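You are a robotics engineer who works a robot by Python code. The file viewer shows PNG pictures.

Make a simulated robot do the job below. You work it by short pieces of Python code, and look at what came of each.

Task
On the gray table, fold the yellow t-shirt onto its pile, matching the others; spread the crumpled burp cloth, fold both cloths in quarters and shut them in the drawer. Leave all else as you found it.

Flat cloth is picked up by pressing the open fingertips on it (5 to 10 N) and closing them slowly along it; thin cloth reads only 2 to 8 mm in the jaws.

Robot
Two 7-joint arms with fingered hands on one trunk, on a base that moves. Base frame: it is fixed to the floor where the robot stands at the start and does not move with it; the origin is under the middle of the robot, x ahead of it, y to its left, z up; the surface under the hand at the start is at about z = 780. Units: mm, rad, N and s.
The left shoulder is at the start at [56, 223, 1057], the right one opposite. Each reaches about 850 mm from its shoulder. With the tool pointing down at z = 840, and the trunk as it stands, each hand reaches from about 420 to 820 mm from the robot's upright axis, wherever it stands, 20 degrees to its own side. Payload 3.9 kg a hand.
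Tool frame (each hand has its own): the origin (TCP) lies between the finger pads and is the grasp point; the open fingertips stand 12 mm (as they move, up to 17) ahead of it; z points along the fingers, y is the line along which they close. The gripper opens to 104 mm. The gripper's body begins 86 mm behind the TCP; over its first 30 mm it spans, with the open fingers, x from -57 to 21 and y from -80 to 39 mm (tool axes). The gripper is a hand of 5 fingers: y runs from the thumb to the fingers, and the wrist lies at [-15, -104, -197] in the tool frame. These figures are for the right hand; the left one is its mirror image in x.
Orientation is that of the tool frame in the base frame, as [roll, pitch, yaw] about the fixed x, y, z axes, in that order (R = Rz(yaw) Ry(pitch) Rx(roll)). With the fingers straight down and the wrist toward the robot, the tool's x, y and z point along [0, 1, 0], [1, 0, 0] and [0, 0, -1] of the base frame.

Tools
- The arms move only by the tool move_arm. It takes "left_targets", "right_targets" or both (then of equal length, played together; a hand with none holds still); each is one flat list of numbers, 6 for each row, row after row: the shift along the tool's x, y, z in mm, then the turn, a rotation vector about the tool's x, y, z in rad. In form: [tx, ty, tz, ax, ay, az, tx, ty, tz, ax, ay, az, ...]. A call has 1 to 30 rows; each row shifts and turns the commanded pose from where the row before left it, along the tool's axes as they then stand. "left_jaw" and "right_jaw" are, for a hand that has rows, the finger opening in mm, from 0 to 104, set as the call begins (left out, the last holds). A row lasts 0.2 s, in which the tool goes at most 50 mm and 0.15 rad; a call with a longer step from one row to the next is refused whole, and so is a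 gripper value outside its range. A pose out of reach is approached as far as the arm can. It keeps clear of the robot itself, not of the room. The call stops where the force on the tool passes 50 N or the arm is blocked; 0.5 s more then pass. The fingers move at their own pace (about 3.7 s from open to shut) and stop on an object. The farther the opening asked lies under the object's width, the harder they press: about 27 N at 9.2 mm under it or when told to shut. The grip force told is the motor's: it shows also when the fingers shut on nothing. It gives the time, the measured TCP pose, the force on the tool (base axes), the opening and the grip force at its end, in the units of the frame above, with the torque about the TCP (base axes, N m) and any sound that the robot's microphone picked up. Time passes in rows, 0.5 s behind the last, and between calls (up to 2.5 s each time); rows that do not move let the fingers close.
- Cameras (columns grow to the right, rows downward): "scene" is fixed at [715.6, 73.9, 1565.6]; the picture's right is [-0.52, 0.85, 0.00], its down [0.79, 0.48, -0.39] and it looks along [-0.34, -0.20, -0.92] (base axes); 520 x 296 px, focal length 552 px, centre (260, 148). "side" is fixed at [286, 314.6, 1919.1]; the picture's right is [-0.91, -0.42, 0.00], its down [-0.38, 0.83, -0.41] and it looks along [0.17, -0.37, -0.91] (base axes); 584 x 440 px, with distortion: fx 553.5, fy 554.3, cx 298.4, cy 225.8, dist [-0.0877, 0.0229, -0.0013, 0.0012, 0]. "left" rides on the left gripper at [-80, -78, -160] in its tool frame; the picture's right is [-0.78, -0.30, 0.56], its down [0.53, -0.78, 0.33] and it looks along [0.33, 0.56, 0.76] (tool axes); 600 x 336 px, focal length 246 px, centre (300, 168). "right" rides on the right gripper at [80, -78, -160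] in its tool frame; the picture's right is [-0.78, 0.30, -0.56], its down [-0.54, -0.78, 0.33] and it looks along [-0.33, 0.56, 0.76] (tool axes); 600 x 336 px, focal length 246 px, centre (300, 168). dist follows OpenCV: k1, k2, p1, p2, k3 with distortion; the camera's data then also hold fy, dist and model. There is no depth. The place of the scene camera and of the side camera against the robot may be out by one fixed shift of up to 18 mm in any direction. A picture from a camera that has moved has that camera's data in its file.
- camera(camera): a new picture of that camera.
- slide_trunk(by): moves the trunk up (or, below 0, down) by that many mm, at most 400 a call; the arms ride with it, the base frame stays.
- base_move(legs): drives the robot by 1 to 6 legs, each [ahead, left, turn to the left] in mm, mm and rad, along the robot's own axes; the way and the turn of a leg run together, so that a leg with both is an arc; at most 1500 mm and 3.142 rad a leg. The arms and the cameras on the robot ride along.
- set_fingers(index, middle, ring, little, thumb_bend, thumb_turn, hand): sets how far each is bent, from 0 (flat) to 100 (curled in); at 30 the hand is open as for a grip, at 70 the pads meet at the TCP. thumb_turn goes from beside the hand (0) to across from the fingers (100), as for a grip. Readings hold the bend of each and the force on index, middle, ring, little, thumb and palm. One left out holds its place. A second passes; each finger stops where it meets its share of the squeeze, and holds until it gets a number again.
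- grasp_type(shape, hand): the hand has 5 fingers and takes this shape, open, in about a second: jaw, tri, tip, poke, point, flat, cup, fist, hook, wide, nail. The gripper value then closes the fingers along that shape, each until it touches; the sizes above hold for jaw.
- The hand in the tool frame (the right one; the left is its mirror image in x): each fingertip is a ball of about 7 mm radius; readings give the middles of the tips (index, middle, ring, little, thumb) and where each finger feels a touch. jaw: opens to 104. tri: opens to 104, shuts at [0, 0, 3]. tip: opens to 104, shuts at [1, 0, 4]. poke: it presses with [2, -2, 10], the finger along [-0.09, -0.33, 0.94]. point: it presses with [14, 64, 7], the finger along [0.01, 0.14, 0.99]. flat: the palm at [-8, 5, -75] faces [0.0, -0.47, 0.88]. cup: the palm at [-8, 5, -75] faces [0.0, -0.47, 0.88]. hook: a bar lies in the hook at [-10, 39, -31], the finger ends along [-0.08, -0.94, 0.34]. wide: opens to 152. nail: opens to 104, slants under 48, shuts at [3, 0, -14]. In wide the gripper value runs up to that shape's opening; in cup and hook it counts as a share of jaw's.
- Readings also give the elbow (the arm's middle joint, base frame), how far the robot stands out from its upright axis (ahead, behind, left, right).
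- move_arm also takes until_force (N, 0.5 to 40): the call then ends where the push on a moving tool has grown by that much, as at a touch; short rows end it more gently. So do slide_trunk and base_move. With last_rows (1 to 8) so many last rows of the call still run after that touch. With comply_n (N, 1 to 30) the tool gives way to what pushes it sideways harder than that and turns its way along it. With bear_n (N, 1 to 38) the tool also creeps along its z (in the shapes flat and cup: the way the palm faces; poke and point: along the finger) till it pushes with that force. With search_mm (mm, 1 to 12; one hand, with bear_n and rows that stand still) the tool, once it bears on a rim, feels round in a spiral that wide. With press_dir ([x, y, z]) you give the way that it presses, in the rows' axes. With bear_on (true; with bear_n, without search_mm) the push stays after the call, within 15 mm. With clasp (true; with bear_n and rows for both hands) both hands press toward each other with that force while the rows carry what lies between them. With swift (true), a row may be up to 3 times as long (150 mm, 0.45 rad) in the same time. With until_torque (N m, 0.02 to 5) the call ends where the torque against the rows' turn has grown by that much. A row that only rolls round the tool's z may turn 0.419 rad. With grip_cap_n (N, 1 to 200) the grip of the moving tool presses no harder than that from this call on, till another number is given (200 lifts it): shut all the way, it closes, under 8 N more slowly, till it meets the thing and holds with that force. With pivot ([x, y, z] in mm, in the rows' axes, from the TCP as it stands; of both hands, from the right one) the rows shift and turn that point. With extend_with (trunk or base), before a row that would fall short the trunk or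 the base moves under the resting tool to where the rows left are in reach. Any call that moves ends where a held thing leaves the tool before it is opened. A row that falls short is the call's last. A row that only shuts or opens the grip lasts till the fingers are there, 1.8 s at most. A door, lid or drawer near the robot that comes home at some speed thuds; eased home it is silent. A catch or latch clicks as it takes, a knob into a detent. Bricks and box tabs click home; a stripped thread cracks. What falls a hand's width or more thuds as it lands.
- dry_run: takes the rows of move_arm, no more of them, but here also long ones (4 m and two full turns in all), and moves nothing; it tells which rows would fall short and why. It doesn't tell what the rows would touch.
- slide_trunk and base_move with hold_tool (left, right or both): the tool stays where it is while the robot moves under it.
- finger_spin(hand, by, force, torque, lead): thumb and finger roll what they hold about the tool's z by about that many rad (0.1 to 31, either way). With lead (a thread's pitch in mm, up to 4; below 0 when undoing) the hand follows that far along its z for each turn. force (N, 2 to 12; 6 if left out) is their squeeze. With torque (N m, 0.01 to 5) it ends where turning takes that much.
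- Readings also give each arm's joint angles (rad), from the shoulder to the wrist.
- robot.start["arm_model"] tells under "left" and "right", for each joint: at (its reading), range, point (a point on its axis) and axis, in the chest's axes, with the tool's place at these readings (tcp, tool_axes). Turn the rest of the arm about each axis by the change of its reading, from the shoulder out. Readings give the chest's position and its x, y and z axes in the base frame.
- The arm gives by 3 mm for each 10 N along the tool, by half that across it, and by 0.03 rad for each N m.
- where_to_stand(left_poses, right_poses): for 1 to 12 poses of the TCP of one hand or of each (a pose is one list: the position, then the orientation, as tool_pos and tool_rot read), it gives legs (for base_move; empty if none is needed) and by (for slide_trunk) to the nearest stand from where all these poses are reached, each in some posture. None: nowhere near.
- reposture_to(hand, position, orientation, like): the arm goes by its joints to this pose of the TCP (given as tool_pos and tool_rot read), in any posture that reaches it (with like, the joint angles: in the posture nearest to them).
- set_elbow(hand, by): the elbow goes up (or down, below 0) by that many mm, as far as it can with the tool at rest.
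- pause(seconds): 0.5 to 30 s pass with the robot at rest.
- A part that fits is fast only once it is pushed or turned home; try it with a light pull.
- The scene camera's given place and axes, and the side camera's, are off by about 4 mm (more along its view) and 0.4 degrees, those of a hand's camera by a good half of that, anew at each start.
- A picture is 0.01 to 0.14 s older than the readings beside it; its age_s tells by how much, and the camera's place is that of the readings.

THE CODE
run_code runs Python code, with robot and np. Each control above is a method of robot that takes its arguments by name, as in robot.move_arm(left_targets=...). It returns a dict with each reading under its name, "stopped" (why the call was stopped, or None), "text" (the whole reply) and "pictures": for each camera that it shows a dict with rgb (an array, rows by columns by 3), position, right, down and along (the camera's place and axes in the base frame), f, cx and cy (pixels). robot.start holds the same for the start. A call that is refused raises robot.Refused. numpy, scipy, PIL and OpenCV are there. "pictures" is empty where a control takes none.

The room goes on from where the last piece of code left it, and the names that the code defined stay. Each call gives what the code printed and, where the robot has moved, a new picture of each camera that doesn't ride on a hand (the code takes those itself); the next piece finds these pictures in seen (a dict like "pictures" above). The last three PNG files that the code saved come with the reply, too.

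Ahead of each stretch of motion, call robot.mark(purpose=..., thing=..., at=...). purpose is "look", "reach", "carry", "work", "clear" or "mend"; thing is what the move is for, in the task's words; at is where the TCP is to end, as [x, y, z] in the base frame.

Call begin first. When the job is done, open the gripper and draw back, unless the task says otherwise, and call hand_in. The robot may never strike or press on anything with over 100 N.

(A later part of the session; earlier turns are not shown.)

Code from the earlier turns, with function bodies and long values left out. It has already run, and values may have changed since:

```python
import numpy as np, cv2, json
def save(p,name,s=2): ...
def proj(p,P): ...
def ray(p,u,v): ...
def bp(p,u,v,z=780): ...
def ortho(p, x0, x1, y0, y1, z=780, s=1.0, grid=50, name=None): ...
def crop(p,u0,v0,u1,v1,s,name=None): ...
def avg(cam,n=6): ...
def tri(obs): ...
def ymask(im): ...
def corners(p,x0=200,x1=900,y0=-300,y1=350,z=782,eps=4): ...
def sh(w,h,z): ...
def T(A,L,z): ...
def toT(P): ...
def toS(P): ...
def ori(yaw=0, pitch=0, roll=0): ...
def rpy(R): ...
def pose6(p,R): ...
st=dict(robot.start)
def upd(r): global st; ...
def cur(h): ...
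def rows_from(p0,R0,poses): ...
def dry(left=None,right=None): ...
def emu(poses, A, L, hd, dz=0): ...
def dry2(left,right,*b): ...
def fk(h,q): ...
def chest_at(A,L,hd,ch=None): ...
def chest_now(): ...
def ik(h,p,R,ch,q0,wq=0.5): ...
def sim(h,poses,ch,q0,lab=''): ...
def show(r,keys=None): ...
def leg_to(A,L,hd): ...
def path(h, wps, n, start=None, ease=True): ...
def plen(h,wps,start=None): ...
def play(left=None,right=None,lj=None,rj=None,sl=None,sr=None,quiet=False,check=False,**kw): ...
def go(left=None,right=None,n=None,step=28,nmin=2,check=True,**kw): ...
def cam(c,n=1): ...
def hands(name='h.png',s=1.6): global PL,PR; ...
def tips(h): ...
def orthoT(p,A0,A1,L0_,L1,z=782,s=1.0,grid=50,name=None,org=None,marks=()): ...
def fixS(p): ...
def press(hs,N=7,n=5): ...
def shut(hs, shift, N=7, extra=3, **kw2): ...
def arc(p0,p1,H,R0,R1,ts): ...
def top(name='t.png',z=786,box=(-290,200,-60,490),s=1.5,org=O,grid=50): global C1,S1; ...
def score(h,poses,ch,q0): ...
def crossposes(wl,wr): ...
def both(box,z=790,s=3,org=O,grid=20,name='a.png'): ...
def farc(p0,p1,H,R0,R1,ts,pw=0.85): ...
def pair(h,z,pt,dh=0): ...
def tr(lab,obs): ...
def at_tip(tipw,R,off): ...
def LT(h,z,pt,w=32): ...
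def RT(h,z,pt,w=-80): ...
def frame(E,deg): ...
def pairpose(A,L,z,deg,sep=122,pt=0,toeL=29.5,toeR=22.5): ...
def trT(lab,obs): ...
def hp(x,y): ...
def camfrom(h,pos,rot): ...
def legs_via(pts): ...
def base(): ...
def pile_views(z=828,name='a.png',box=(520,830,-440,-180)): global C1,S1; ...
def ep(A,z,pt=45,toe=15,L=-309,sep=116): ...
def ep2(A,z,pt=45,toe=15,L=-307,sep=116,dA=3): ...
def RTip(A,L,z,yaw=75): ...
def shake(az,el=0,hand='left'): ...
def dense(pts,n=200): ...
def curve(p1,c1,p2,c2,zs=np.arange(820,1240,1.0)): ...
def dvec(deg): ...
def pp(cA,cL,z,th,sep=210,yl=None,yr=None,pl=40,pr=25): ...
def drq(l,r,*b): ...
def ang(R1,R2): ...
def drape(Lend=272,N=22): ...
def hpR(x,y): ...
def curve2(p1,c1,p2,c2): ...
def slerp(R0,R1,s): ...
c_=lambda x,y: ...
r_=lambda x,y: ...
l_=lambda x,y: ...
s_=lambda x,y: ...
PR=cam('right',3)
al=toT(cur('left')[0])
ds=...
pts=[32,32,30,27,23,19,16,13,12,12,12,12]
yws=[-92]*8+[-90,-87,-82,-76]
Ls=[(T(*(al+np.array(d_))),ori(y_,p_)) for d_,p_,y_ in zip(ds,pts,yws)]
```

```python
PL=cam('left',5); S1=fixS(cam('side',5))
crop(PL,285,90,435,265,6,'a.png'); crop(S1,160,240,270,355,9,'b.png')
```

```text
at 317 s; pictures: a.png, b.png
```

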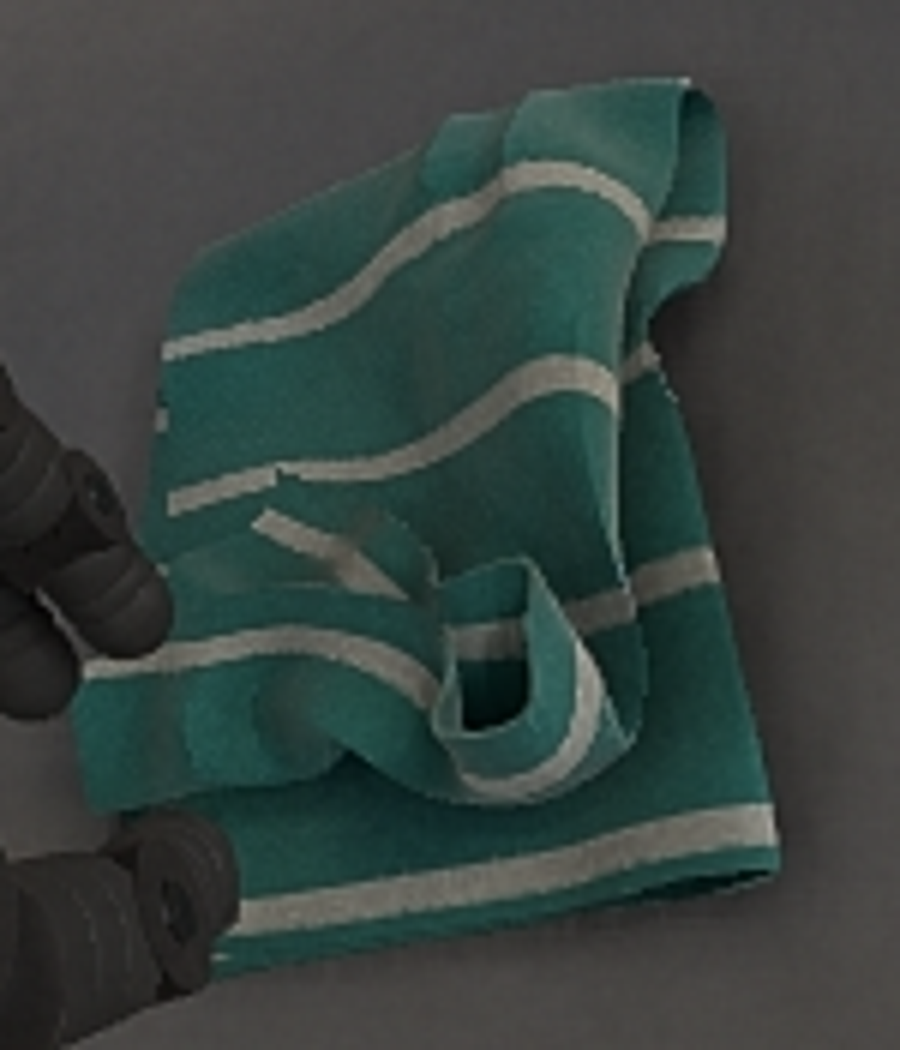

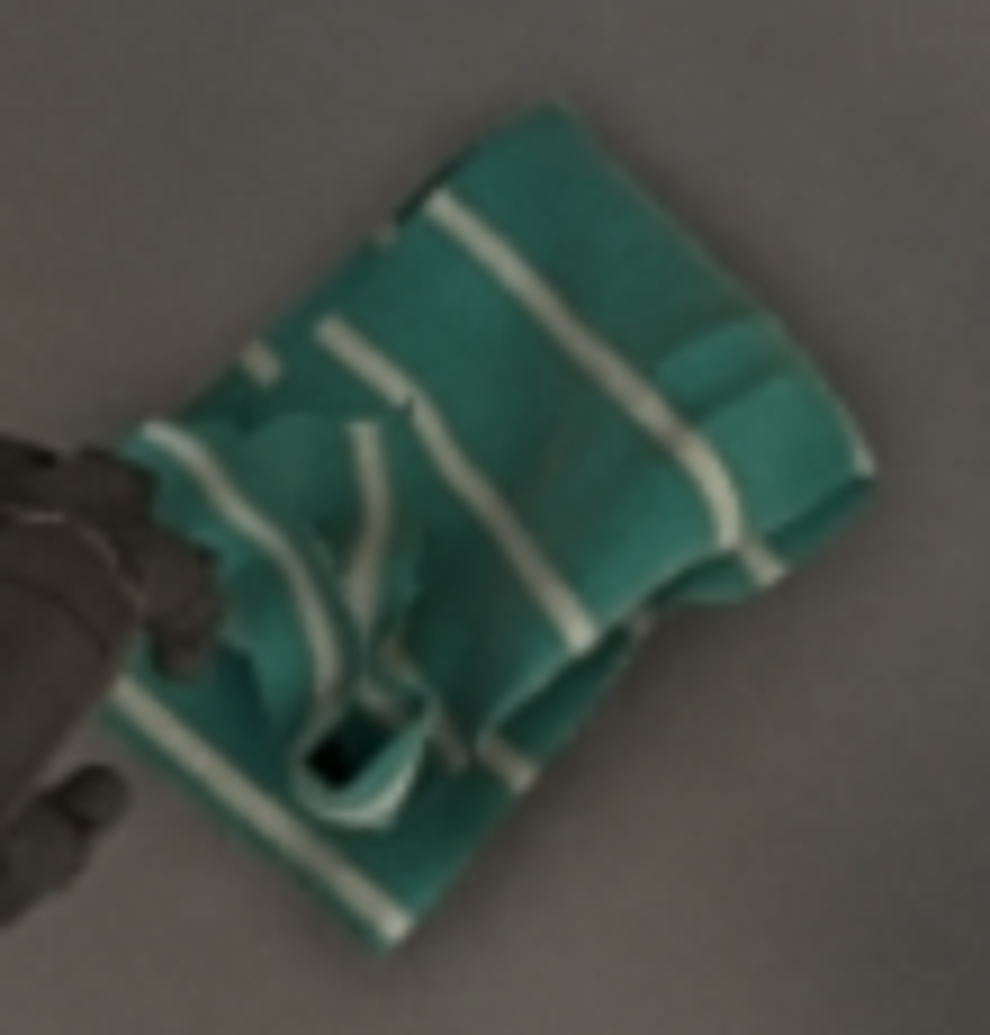

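```python
l_=lambda x,y:(PL,285+x/6,90+y/6); s_=lambda x,y:(S1,160+x/9,240+y/9)
trT('tube tip',[l_(528,560),s_(432,708)])
trT('tube rim front',[l_(485,733),s_(325,795)])
trT('outer stripe end',[l_(260,518),s_(365,425)])
trT('inner stripe end',[l_(85,668),s_(148,432)])
trT('s3 far end',[l_(168,505),s_(322,322)])
trT('s4 far end',[l_(163,350),s_(432,197)])
trT('s3 near',[l_(615,385),s_(585,645)])
trT('s4 near',[l_(648,228),s_(733,545)])
trT('fold near corner',[l_(688,80),s_(872,470)])
trT('bottom near corner',[l_(778,820),s_(405,935)])
trT('lip near tip',[l_(635,740),s_(395,830)])
c1=np.array([(85,668),(170,660),(270,640),(350,650),(410,685),(440,715)])/6+[285,90]
c2=np.array([(148,432),(200,470),(240,520),(290,560),(315,630),(325,700)])/9+[160,240]
print(curve2(PL,c1,S1,c2))
c1=np.array([(260,518),(320,545),(365,578),(400,598)])/6+[285,90]
c2=np.array([(365,425),(375,500),(368,570),(355,620)])/9+[160,240]
print(curve2(PL,c1,S1,c2))
c1=np.array([(168,505),(275,480),(380,470),(470,425),(550,372),(615,385)])/6+[285,90]
c2=np.array([(322,322),(410,398),(445,465),(520,550),(585,645)])/9+[160,240]
print(curve2(PL,c1,S1,c2))
```

```text
tube tip [544.4 240.1 804.7] [[-1.6, 0.4], [0.6, 0.4]]
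tube rim front [553.  270.7 807.7] [[0.6, -0.2], [-0.3, -0.1]]
outer stripe end [608.  192.5 782.5] [[-0.6, 0.3], [0.3, 0.1]]
inner stripe end [643.8 225.8 797.9] [[-0.6, 0.5], [0.4, 0.1]]
s3 far end [633.2 178.1 781.6] [[-0.6, 0.4], [0.4, 0.1]]
s4 far end [627.7 139.5 791.3] [[-0.7, 0.4], [0.5, 0.2]]
s3 near [525.1 207.7 800.4] [[-2.3, 0.4], [0.8, 0.7]]
s4 near [513.9 167.5 792. ] [[-2.1, 0.4], [0.8, 0.8]]
fold near corner [498.3 134.1 792.1] [[-1.8, 0.4], [0.7, 0.7]]
bottom near corner [522.1 283.4 780.5] [[-2.8, -0.1], [0.8, 0.9]]
lip near tip [540.  265.2 781. ] [[-1.7, 0.3], [0.6, 0.5]]
[[642.  226.3 799.    0.1]
 [624.8 227.  792.5   0.1]
 [601.  230.  792.    0.1]
 [581.3 241.3 797.    0. ]
 [570.9 251.2 795.5   0. ]
 [572.6 249.9 780.    1. ]]
[[604.8 195.7 786.5   0. ]
 [586.8 214.2 794.5   0. ]
 [571.9 234.2 807.    0.5]
 [571.4 231.9 794.    2.5]]
[[631.6 178.7 782.5   0. ]
 [604.7 180.9 779.    0.1]
 [578.2 191.  781.    0.1]
 [553.1 198.1 792.5   0. ]
 [531.2 206.7 808.5   0.1]
 [523.  207.6 799.5   2.2]]
at 317 s; pictures: none, as the robot has not moved
```

```python
Rr=ori(62,30); Rl=ori(-88,-8)
Pr=T(578,136,810); Pl=T(589,214,806)
robot.mark(purpose='reach',thing='folded teal burp cloth (smooth its end)',at=list(map(float,Pl)))
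r=go(left=[(T(586,240,862),ori(-84,0)),(T(589,214,835),Rl),(Pl,Rl)],
     right=[(T(520,20,900),ori(45,22)),(T(574,128,845),Rr),(Pr,Rr)])
hands('h.png')
print([toT(t) for t in tips('left')]); print([toT(t) for t in tips('right')])
```

```text
t 320.2 stopped: None
  left T [588.9 214.6 805. ] S [ 60.3 308.9] rot [-3.004, 0.005, -0.146] F [1.0, 1.2, -0.7] w 21.6 gf 0.1 ff [0.1, 0.0, 0.1, 0.1, 0.0, 0.1] elb [ 318.  404. 1005.]
  right T [578.6 136.3 811.8] S [ 50.1 230.6] rot [2.615, -0.003, 2.468] F [0.1, -1.3, 0.6] w 17.9 gf 0.0 ff [0.0, 0.0, 0.0, 0.0, 0.1, 0.0] elb [ 292. -258.  947.]
   left_touch [None, [8.9, 51.4, -33.1], None, None, None]
   right_touch [None, [-8.7, 34.2, -1.8], None, None, None]
   left joints allow a turn about the tool's z of [0.349, -3.142]
   right joints allow a turn about the tool's z of [0.0, -1.222]
[array([583.6, 198.4, 798.9]), array([600.5, 199.6, 798.1]), array([617.3, 199.2, 803.4]), array([632.6, 195.2, 814.1]), array([587.4, 233.1, 804.8])]
[array([580.1, 152.2, 816. ]), array([594. , 143. , 816.1]), array([609.1, 135.7, 820.1]), array([621.2, 123.8, 831.1]), array([573. , 126.2, 801.5])]
at 320 s; pictures: scene, side, h.png
```

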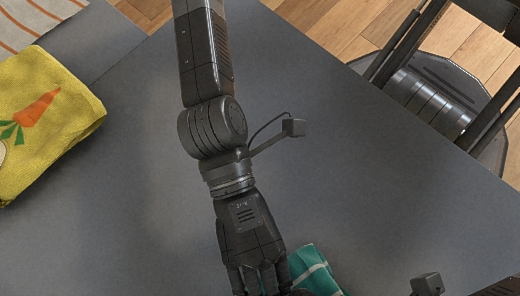

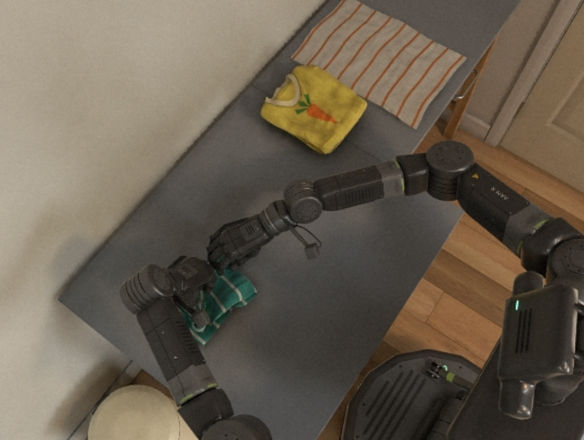

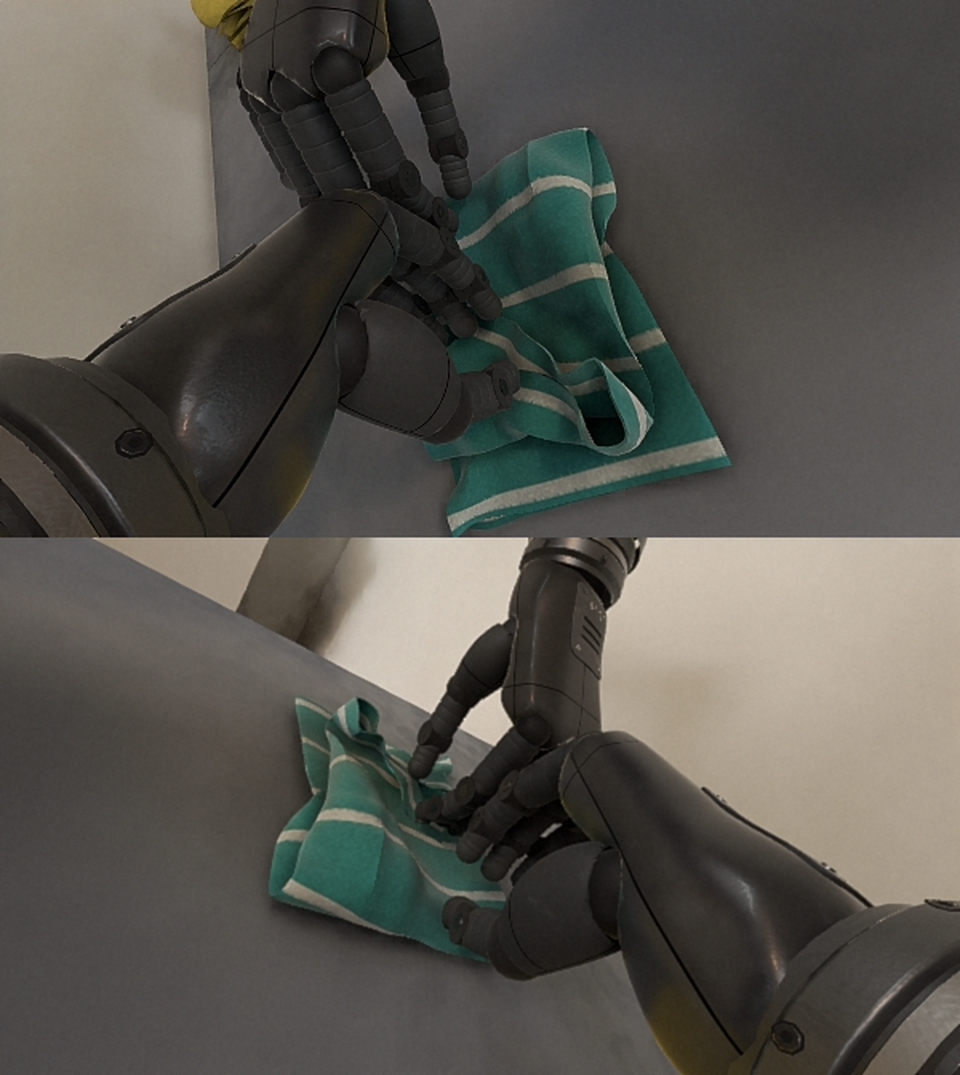

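```python
robot.mark(purpose='work',thing='smooth the end of the teal burp cloth',at=list(map(float,T(592,308,800))))
r=go(left=[(T(589,218,800.5),ori(-88,-5))],right=[(T(578,133,804.5),ori(62,33))],n=3,quiet=True)
press(['right'],N=5,n=4)
p_,R_=cur('left'); z_=p_[2]
Ls=[(p_,R_)]*2+path('left',[(T(590,260,z_),R_),(T(592,306,z_),R_)],10)
r=play(left=Ls,bear_n=2)
r=go(left=[(T(592,312,815),ori(-87,0)),(T(580,308,858),ori(-78,8))],n=4,quiet=True)
hands('h.png')
top('t.png',z=788,box=(440,720,50,360),s=2.5,org=np.zeros(3))
```

```text
t 323.4 stopped: None
  left T [589.4 216.9 801.2] S [ 60.9 311.2] rot [-3.049, -0.002, -0.147] F [0.4, 0.0, 0.0] w 21.1 gf 0.0 ff [0.0, 0.0, 0.0, 0.0, 0.0, 0.0] elb [315. 409. 999.]
  right T [580.5 136.  800.1] S [ 52.  230.2] rot [2.564, 0.003, 2.468] F [-0.5, 0.0, 3.8] w 17.7 gf 0.0 ff [0.0, 0.1, 0.1, 0.1, 0.0, 0.0] elb [ 284. -255.  926.]
   left_mean force [0.33, -0.01, -0.05]
   right_mean force [-0.03, 0.01, 2.0]
   right joints allow a turn about the tool's z of [0.0, -1.222]
t 326.3 stopped: None
  left T [592.  306.2 798. ] S [ 63.5 400.5] rot [-3.053, -0.004, -0.149] F [0.1, -1.0, 1.0] w 21.6 gf 0.0 ff [0.0, 0.0, 0.0, 0.0, 0.1, 0.0] elb [302. 441. 999.]
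  right T [580.5 138.  802.1] S [ 51.9 232.3] rot [2.56, 0.003, 2.468] F [1.1, 1.6, 6.3] w 16.9 gf 0.0 ff [0.0, 0.0, 0.0, 0.0, 0.0, 0.1] elb [ 284. -255.  926.]
   left joints allow a turn about the tool's z of [0.175, -3.491]
at 328 s; pictures: scene, side, h.png, t.png
```

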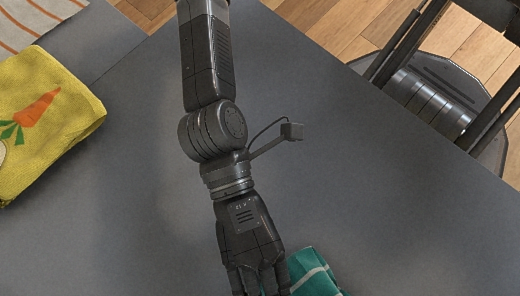

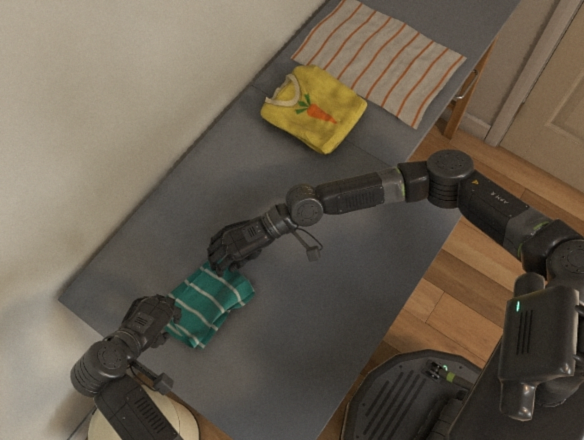

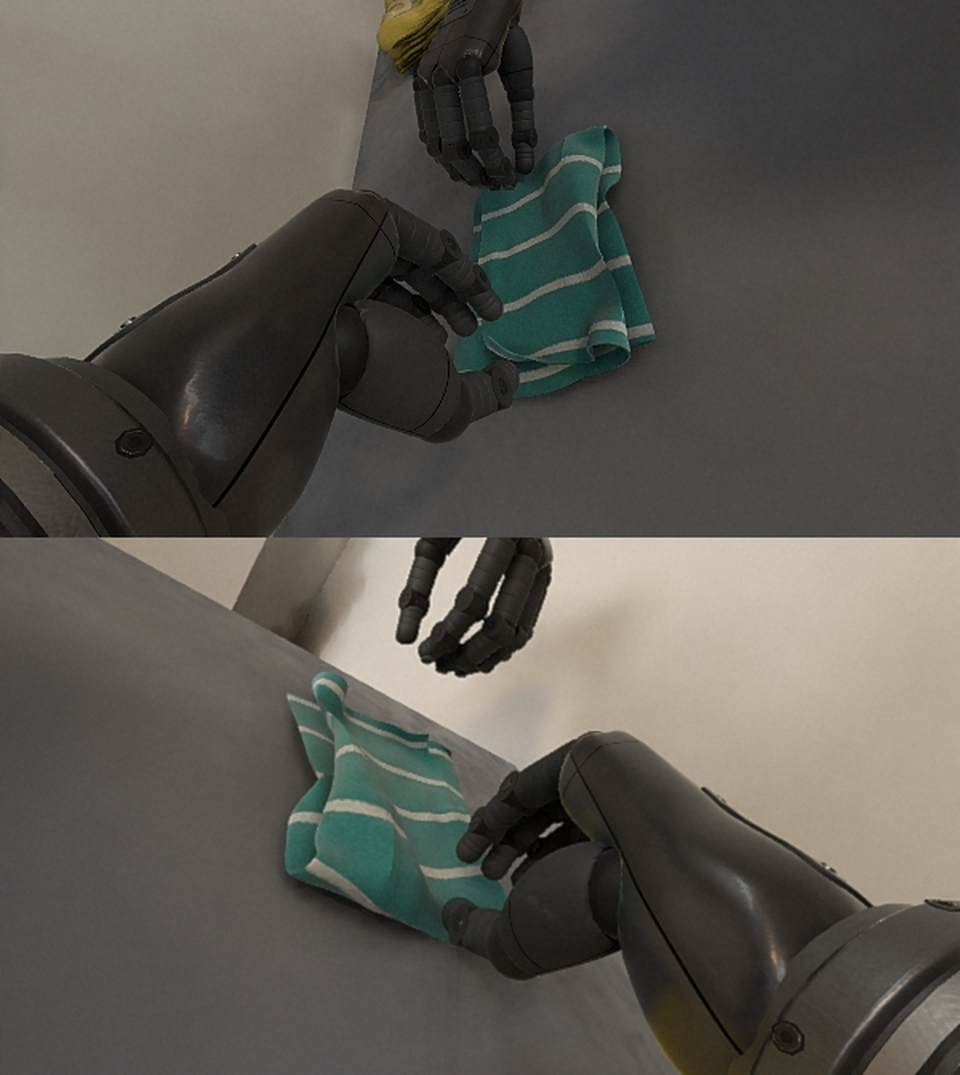

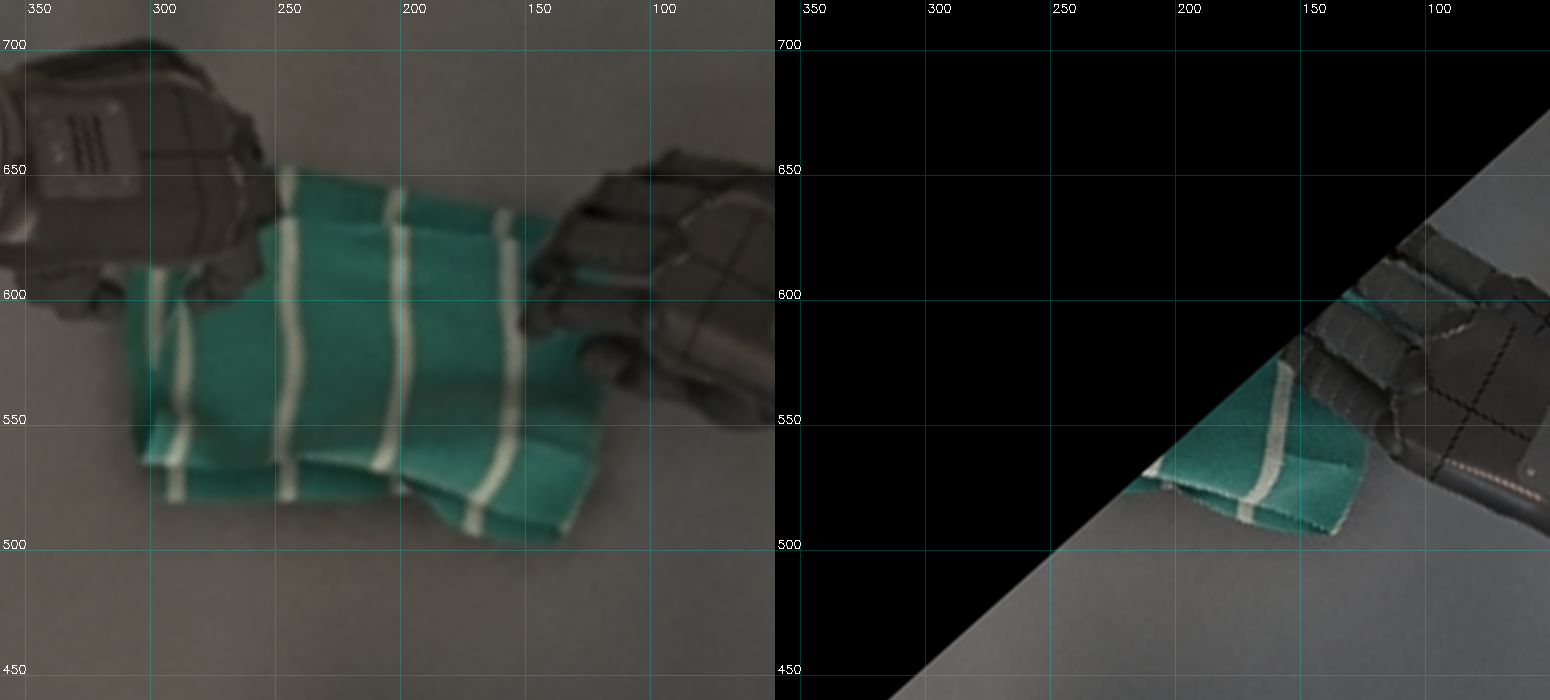

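```python
Rr=ori(58,0); P0=T(572,194,803); P1=T(316,-255,797); R1=ori(65,0)
print(drq([(T(490,290,950),ori(-15,5))]*3,[(P0,Rr),(T(444,-30,797),ori(61,0)),(P1,R1)]))
robot.mark(purpose='reach',thing='folded teal burp cloth',at=list(map(float,P0)))
r=go(left=[(T(550,320,900),ori(-55,8)),(T(490,290,950),ori(-15,5))],
     right=[(T(579,142,818),ori(61,28)),(T(575,172,828),ori(59,10)),(T(572,192,820),Rr),(P0,Rr)],rj=40)
hands('h.png')
top('t.png',z=788,box=(440,720,50,360),s=2.5,org=np.zeros(3))
```

```text
() every row is in reach
t 332.2 stopped: None
  left T [490.3 289.6 949.4] S [-38.2 383.9] rot [3.046, 0.005, 1.129] F [0.3, -0.2, -0.4] w 20.8 gf 0.1 ff [0.1, 0.1, 0.0, 0.0, 0.0, 0.0] elb [ 205.  569. 1043.]
  right T [571.8 191.7 799.5] S [ 43.3 286. ] rot [-3.138, 0.003, 2.403] F [0.0, 0.0, -0.5] w 41.3 gf 0.0 ff [0.0, 0.1, 0.0, 0.0, 0.1, 0.0] elb [ 332. -137. 1023.]
   left joints allow a turn about the tool's z of [3.316, -2.793]
   right joints allow a turn about the tool's z of [1.571, -0.524]
at 332 s; pictures: scene, side, h.png, t.png
```

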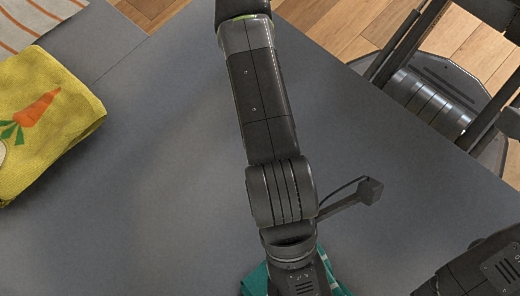

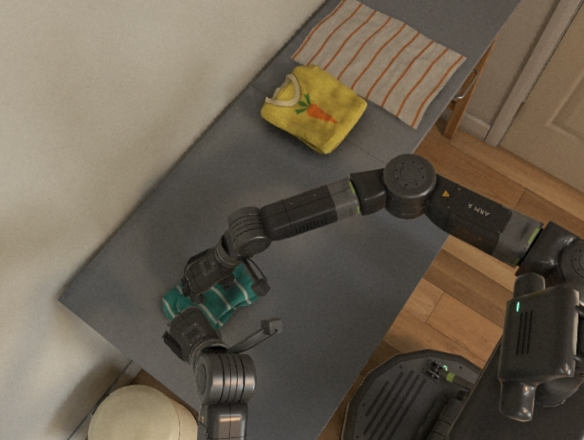

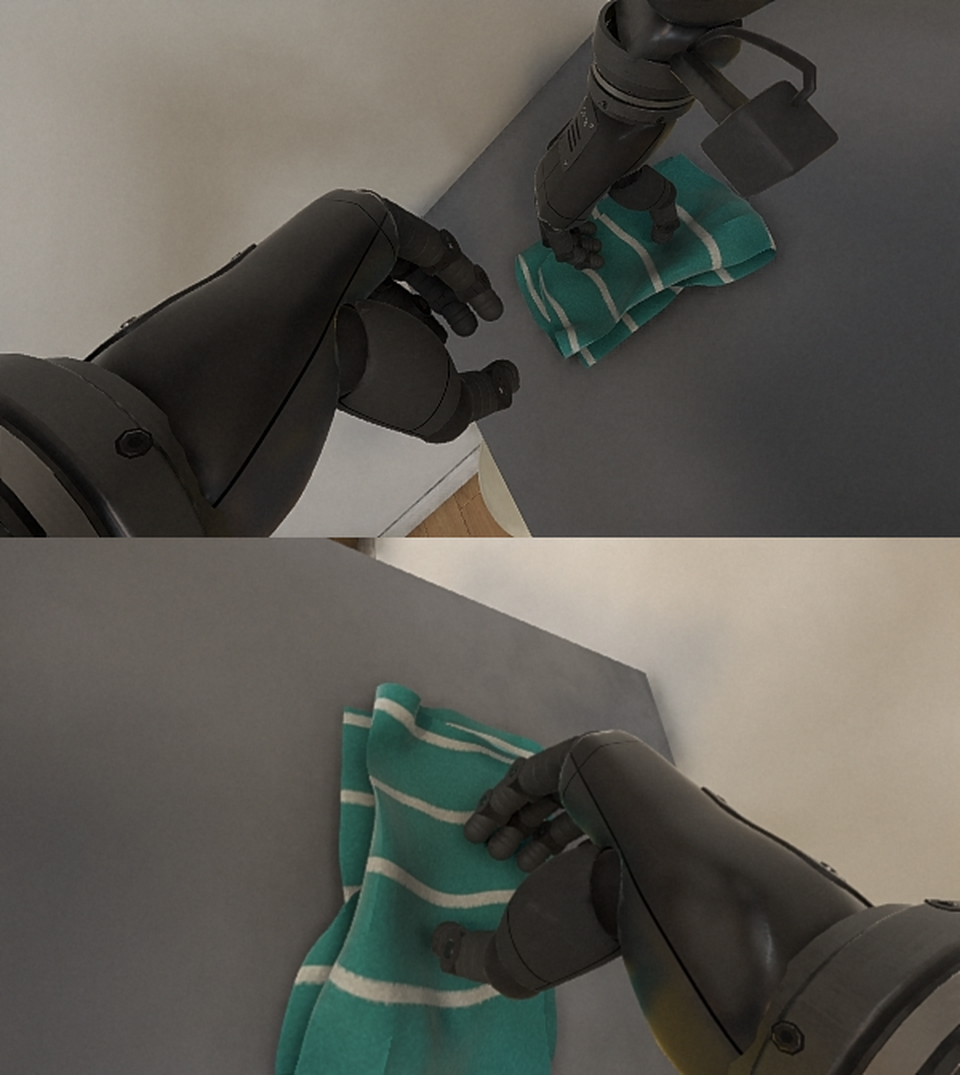

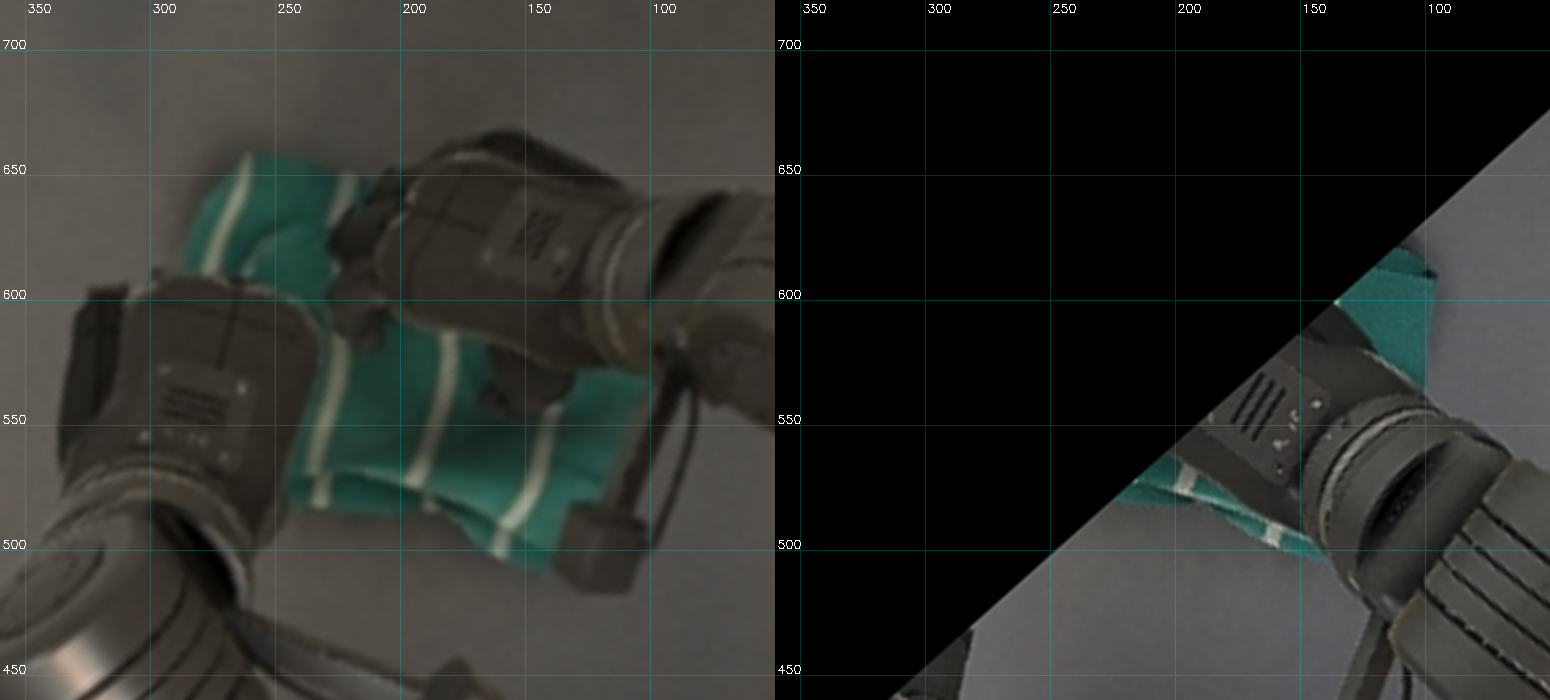

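```python
P1=T(316,-249,796); R1=ori(68,0)
robot.mark(purpose='carry',thing='folded teal burp cloth',at=list(map(float,P1)))
press(['right'],N=3,n=3)
p_,R_=cur('right'); z_=p_[2]
Rs=path('right',[(T(316,-249,z_),R1)],22)
r=play(right=Rs,bear_n=3,check=True)
hands('h.png')
top('t.png',z=788,box=(200,480,-400,-90),s=2.5,org=np.zeros(3))
```

```text
t 333.1 stopped: None
  left T [490.2 289.6 949.4] S [-38.3 383.8] rot [3.046, 0.005, 1.129] F [0.2, 0.0, -0.3] w 20.8 gf 0.1 ff [0.0, 0.1, 0.0, 0.1, 0.0, 0.0] elb [ 205.  569. 1043.]
  right T [571.3 192.3 795.6] S [ 42.8 286.6] rot [-3.138, 0.005, 2.403] F [0.1, 0.4, 0.8] w 41.6 gf 0.1 ff [0.0, 0.0, 0.0, 0.0, 0.0, 0.0] elb [ 332. -137. 1021.]
   left_mean force [0.29, -0.04, -0.31]
   right_mean force [0.01, 0.08, -0.07]
   right joints allow a turn about the tool's z of [1.571, -0.524]
t 338.1 stopped: None
  left T [490.1 288.3 949.8] S [-38.5 382.6] rot [3.046, 0.003, 1.129] F [0.2, -0.1, -0.4] w 20.8 gf 0.0 ff [0.1, 0.0, 0.1, 0.1, 0.1, 0.0] elb [ 206.  569. 1043.]
  right T [ 314.9 -249.7  795. ] S [-213.7 -155.4] rot [3.14, -0.007, 2.569] F [0.6, 0.8, 2.4] w 41.1 gf 0.0 ff [0.0, 0.1, 0.0, 0.0, 0.0, 0.0] elb [  15. -467. 1054.]
   right joints allow a turn about the tool's z of [1.396, -2.793]
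at 338 s; pictures: scene, side, h.png, t.png
```

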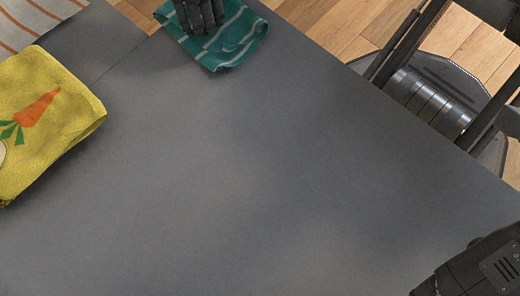

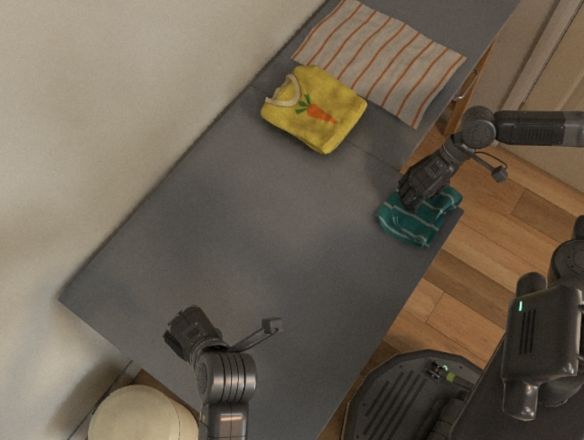

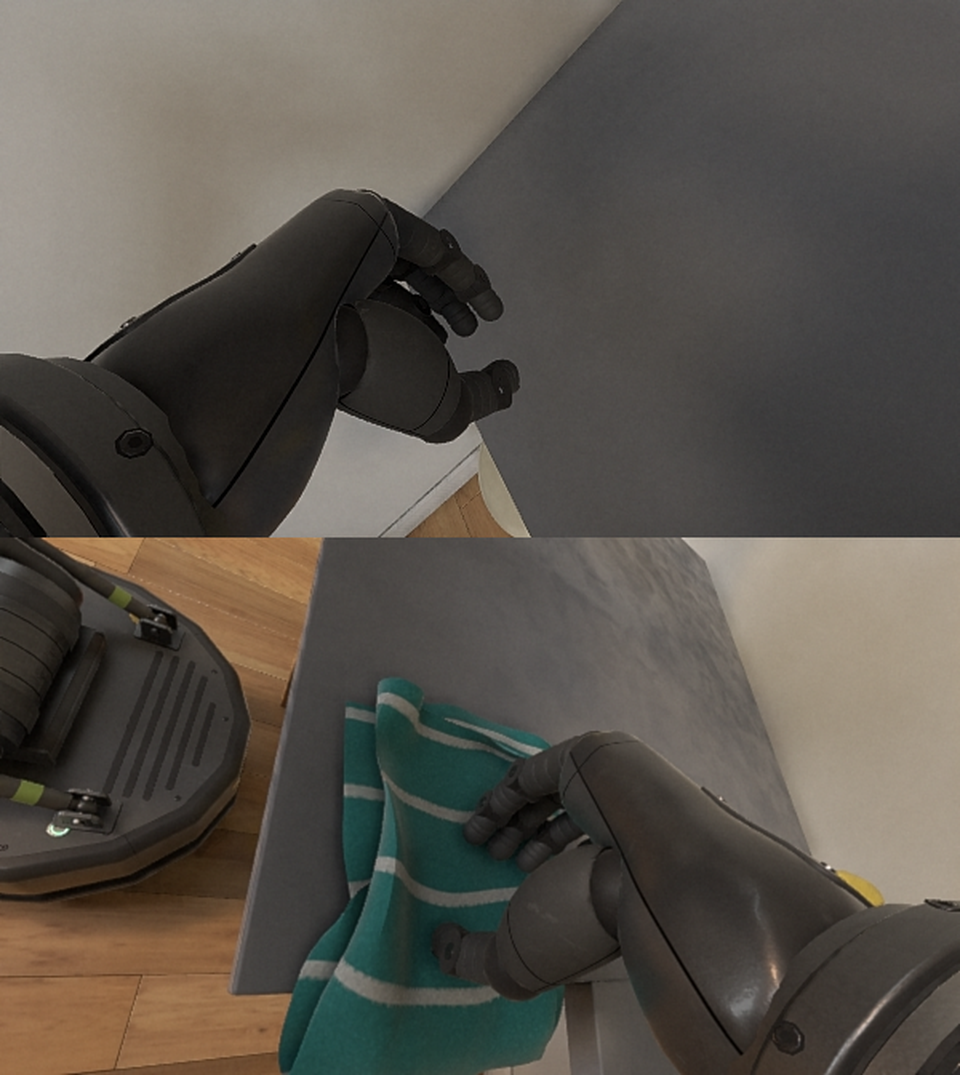

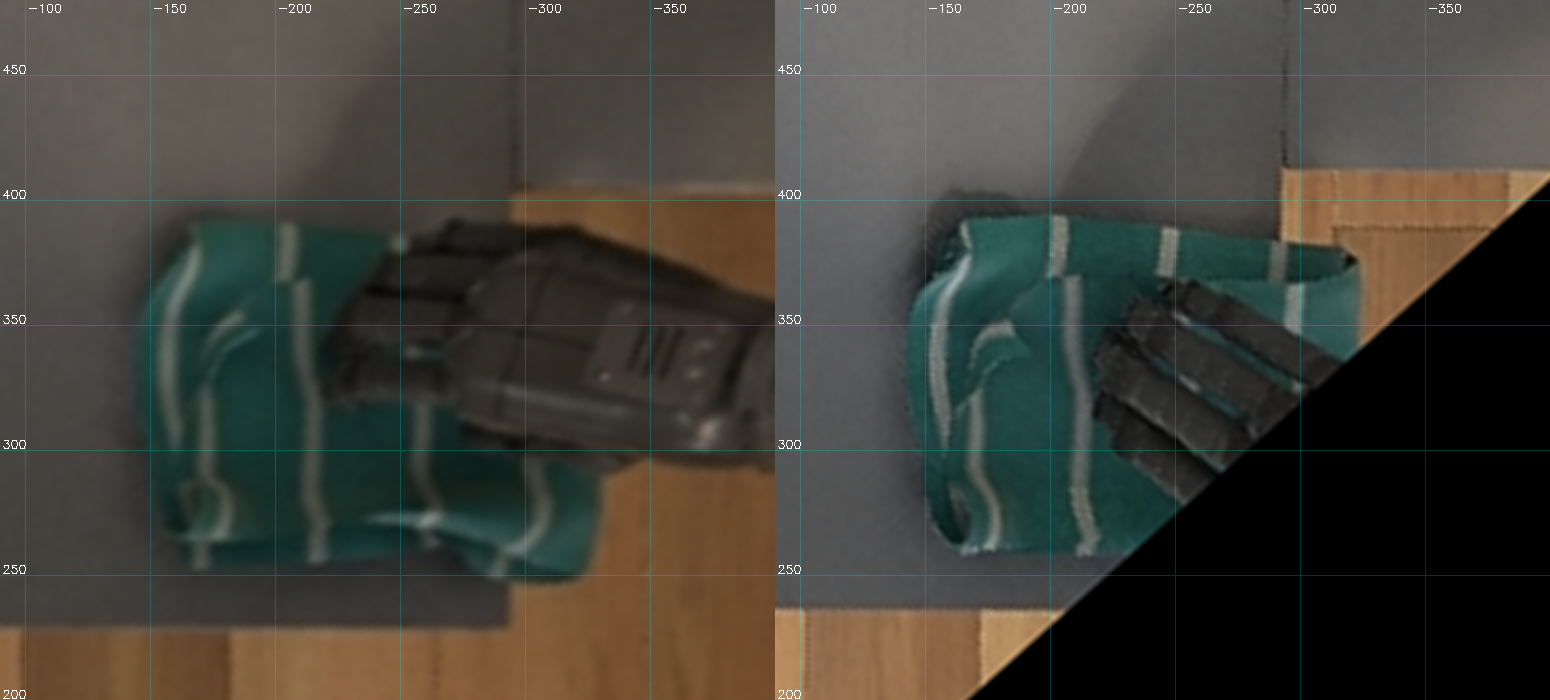

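```python
save(PR,'b.png',2)
robot.mark(purpose='clear',thing='folded teal burp cloth',at=list(map(float,T(450,-110,900))))
r=go(right=[(T(318,-247,830),ori(66,0)),(T(370,-190,885),ori(40,3)),(T(455,-100,905),ori(8,5))],
     left=[(T(480,200,930),ori(-10,5)),(T(455,115,905),ori(-8,5))])
S1=fixS(cam('side',3)); orthoT(S1,-700,500,-1300,500,z=0,s=0.55,grid=100,name='a.png')
hands('h.png')
print(st['stands out'])
```

```text
t 342.1 stopped: None
  left T [454.  116.9 904.8] S [-74.5 211.2] rot [3.06, -0.005, 1.241] F [0.2, -0.1, -0.3] w 20.8 gf 0.1 ff [0.0, 0.1, 0.0, 0.0, 0.0, 0.1] elb [ 305.  444. 1031.]
  right T [455.2 -98.6 903.1] S [-73.3  -4.3] rot [3.053, 0.002, 1.532] F [-0.3, 0.1, -0.2] w 39.0 gf 0.0 ff [0.0, 0.0, 0.0, 0.0, 0.0, 0.0] elb [ 205. -399. 1041.]
   left joints allow a turn about the tool's z of [3.84, -1.92]
   right joints allow a turn about the tool's z of [2.094, -3.84]
[570.0, 420.0, 430.0, 550.0]
at 342 s; pictures: scene, side, b.png, a.png, h.png
```

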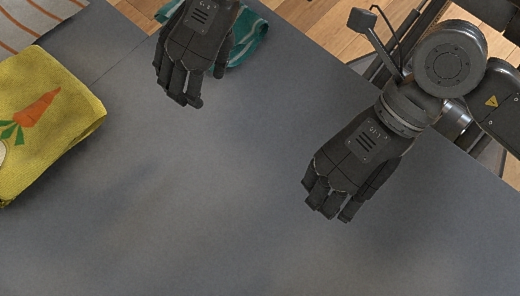

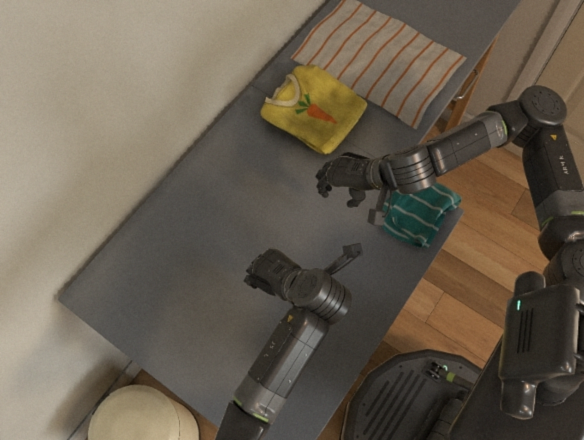

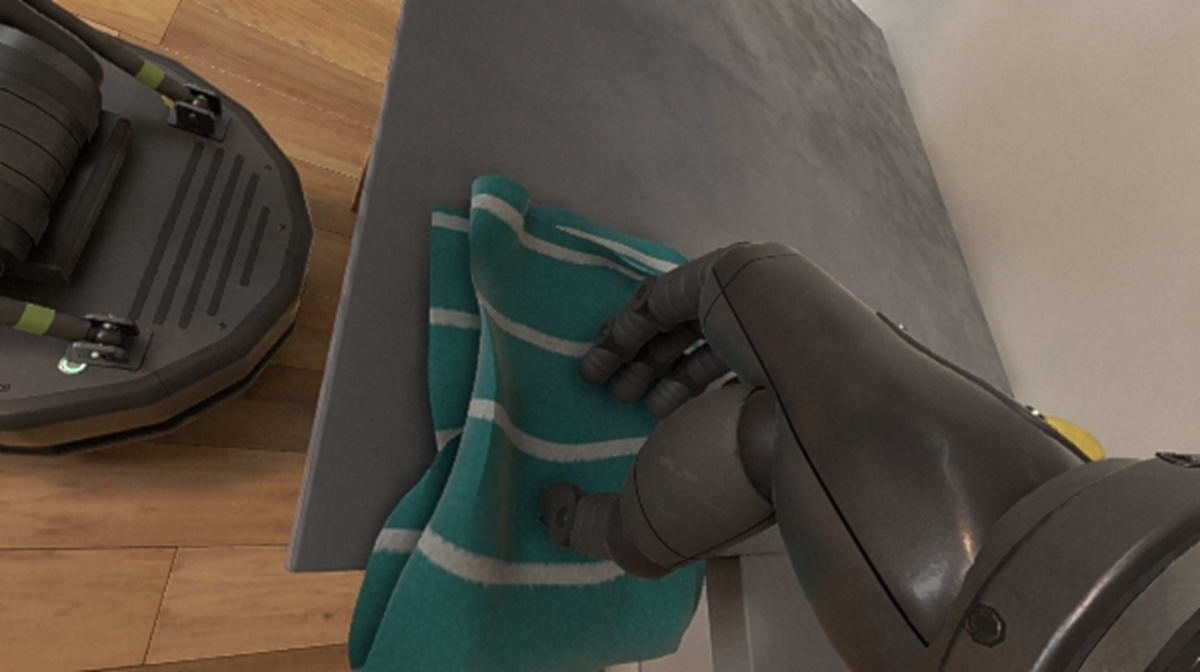

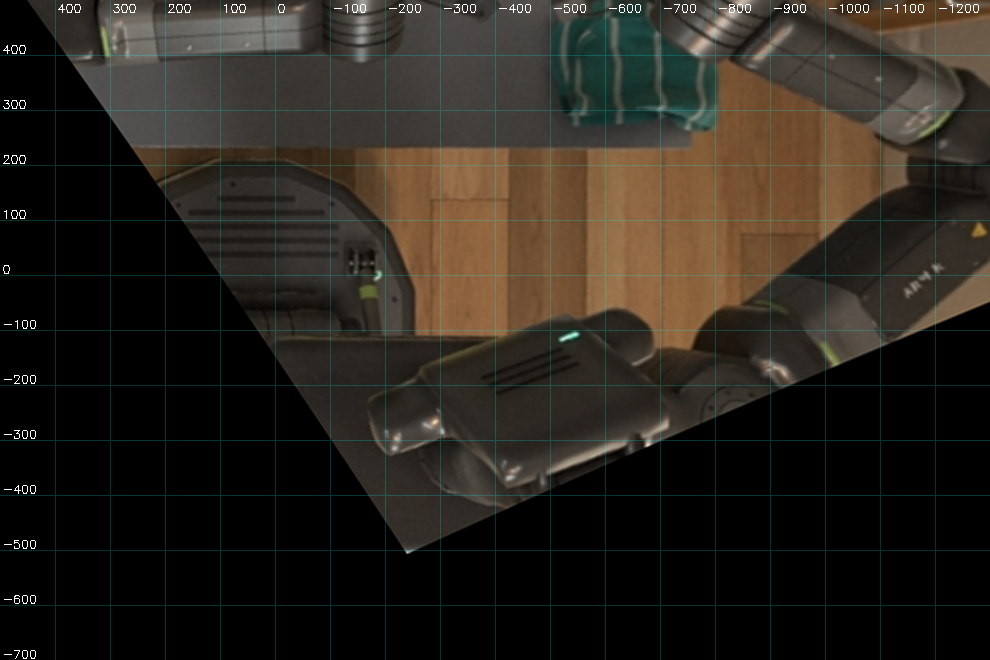

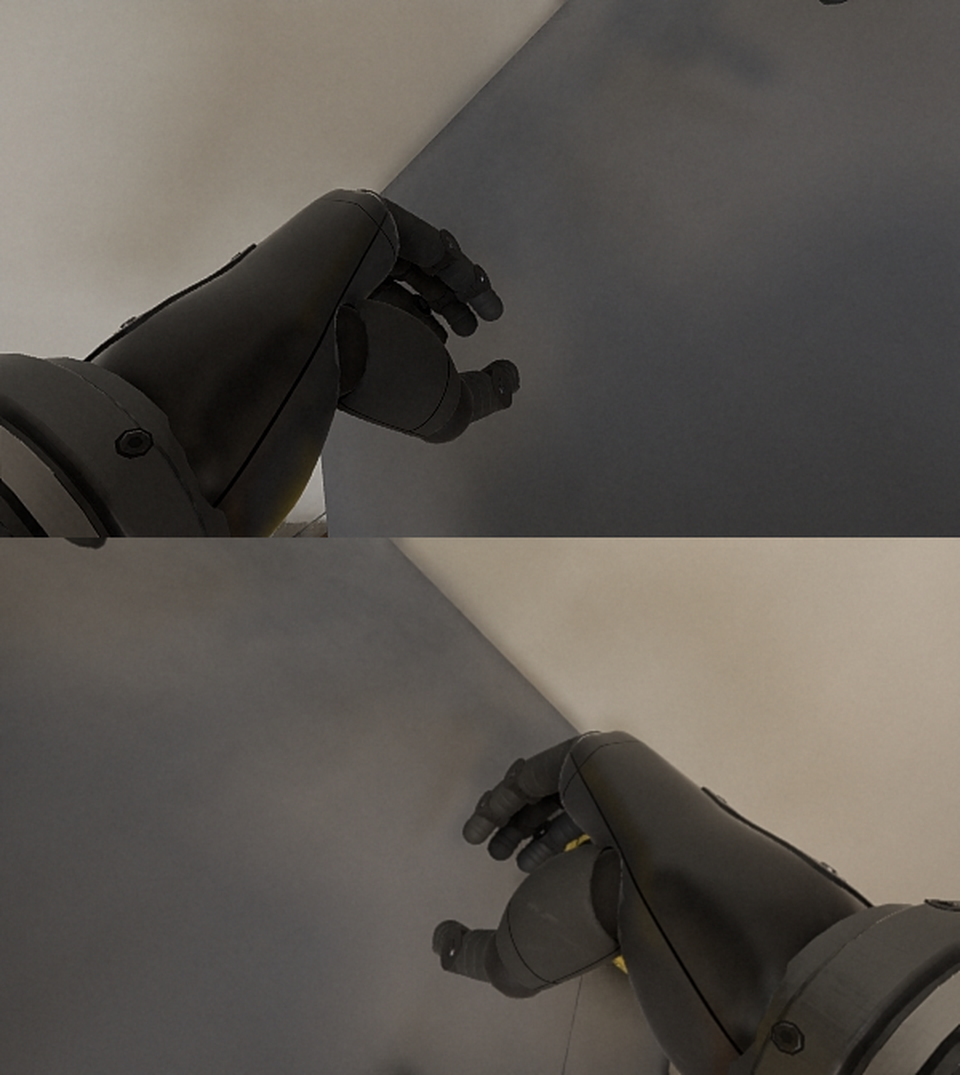

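```python
orthoT(S1,360,860,-800,-380,z=783,s=2.2,grid=50,name='a.png')
def hp2(A,z,pt,Ll=-452,Lr=-680,toe=5): return (T(A,Ll,z),ori(-toe,pt)),(T(A,Lr,z),ori(toe,pt))
for b in [(-110,-480,0),(-150,-480,0),(-70,-480,0),(-130,-480,-6)]:
    print(b)
    for nm,seq in [('slide',[hp2(490,797,0,-470,-660),hp2(430,797,0,-470,-660)]),('edge',[hp2(400,850,20),hp2(360,790,45),hp2(390,786,45)]),('end',[hp2(450,900,0),hp2(560,803,-28)])]:
        print('   ',nm,drq([s_[0] for s_ in seq],[s_[1] for s_ in seq],*b))
```

```text
(-110, -480, 0)
    slide (-110, -480, 0) every row is in reach
    edge (-110, -480, 0) every row is in reach
    end (-110, -480, 0) left hand would fall short: row 2 (row 2: the arm is stretched; short by 8.0 mm and 0.017 rad; the last pose is in reach with the trunk moved by -50.0 mm; with extend_with the robot looks for a place from which the
(-150, -480, 0)
    slide (-150, -480, 0) every row is in reach
    edge (-150, -480, 0) every row is in reach
    end (-150, -480, 0) left hand would fall short: row 2 (row 2: the arm is stretched; short by 34.0 mm and 0.105 rad; the last pose is in reach with the trunk moved by -150.0 mm; with extend_with the robot looks for a place from which t
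(-70, -480, 0)
    slide (-70, -480, 0) every row is in reach
    edge (-70, -480, 0) every row is in reach
    end (-70, -480, 0) every row is in reach
(-130, -480, -6)
    slide (-130, -480, -6) every row is in reach
    edge (-130, -480, -6) every row is in reach
    end (-130, -480, -6) left hand would fall short: row 2 (row 2: the arm is stretched; short by 6.0 mm and 0.017 rad; the last pose is in reach with the trunk moved by -150.0 mm; with extend_with the robot looks for a place from which t
at 342 s; pictures: scene, side, a.png
```

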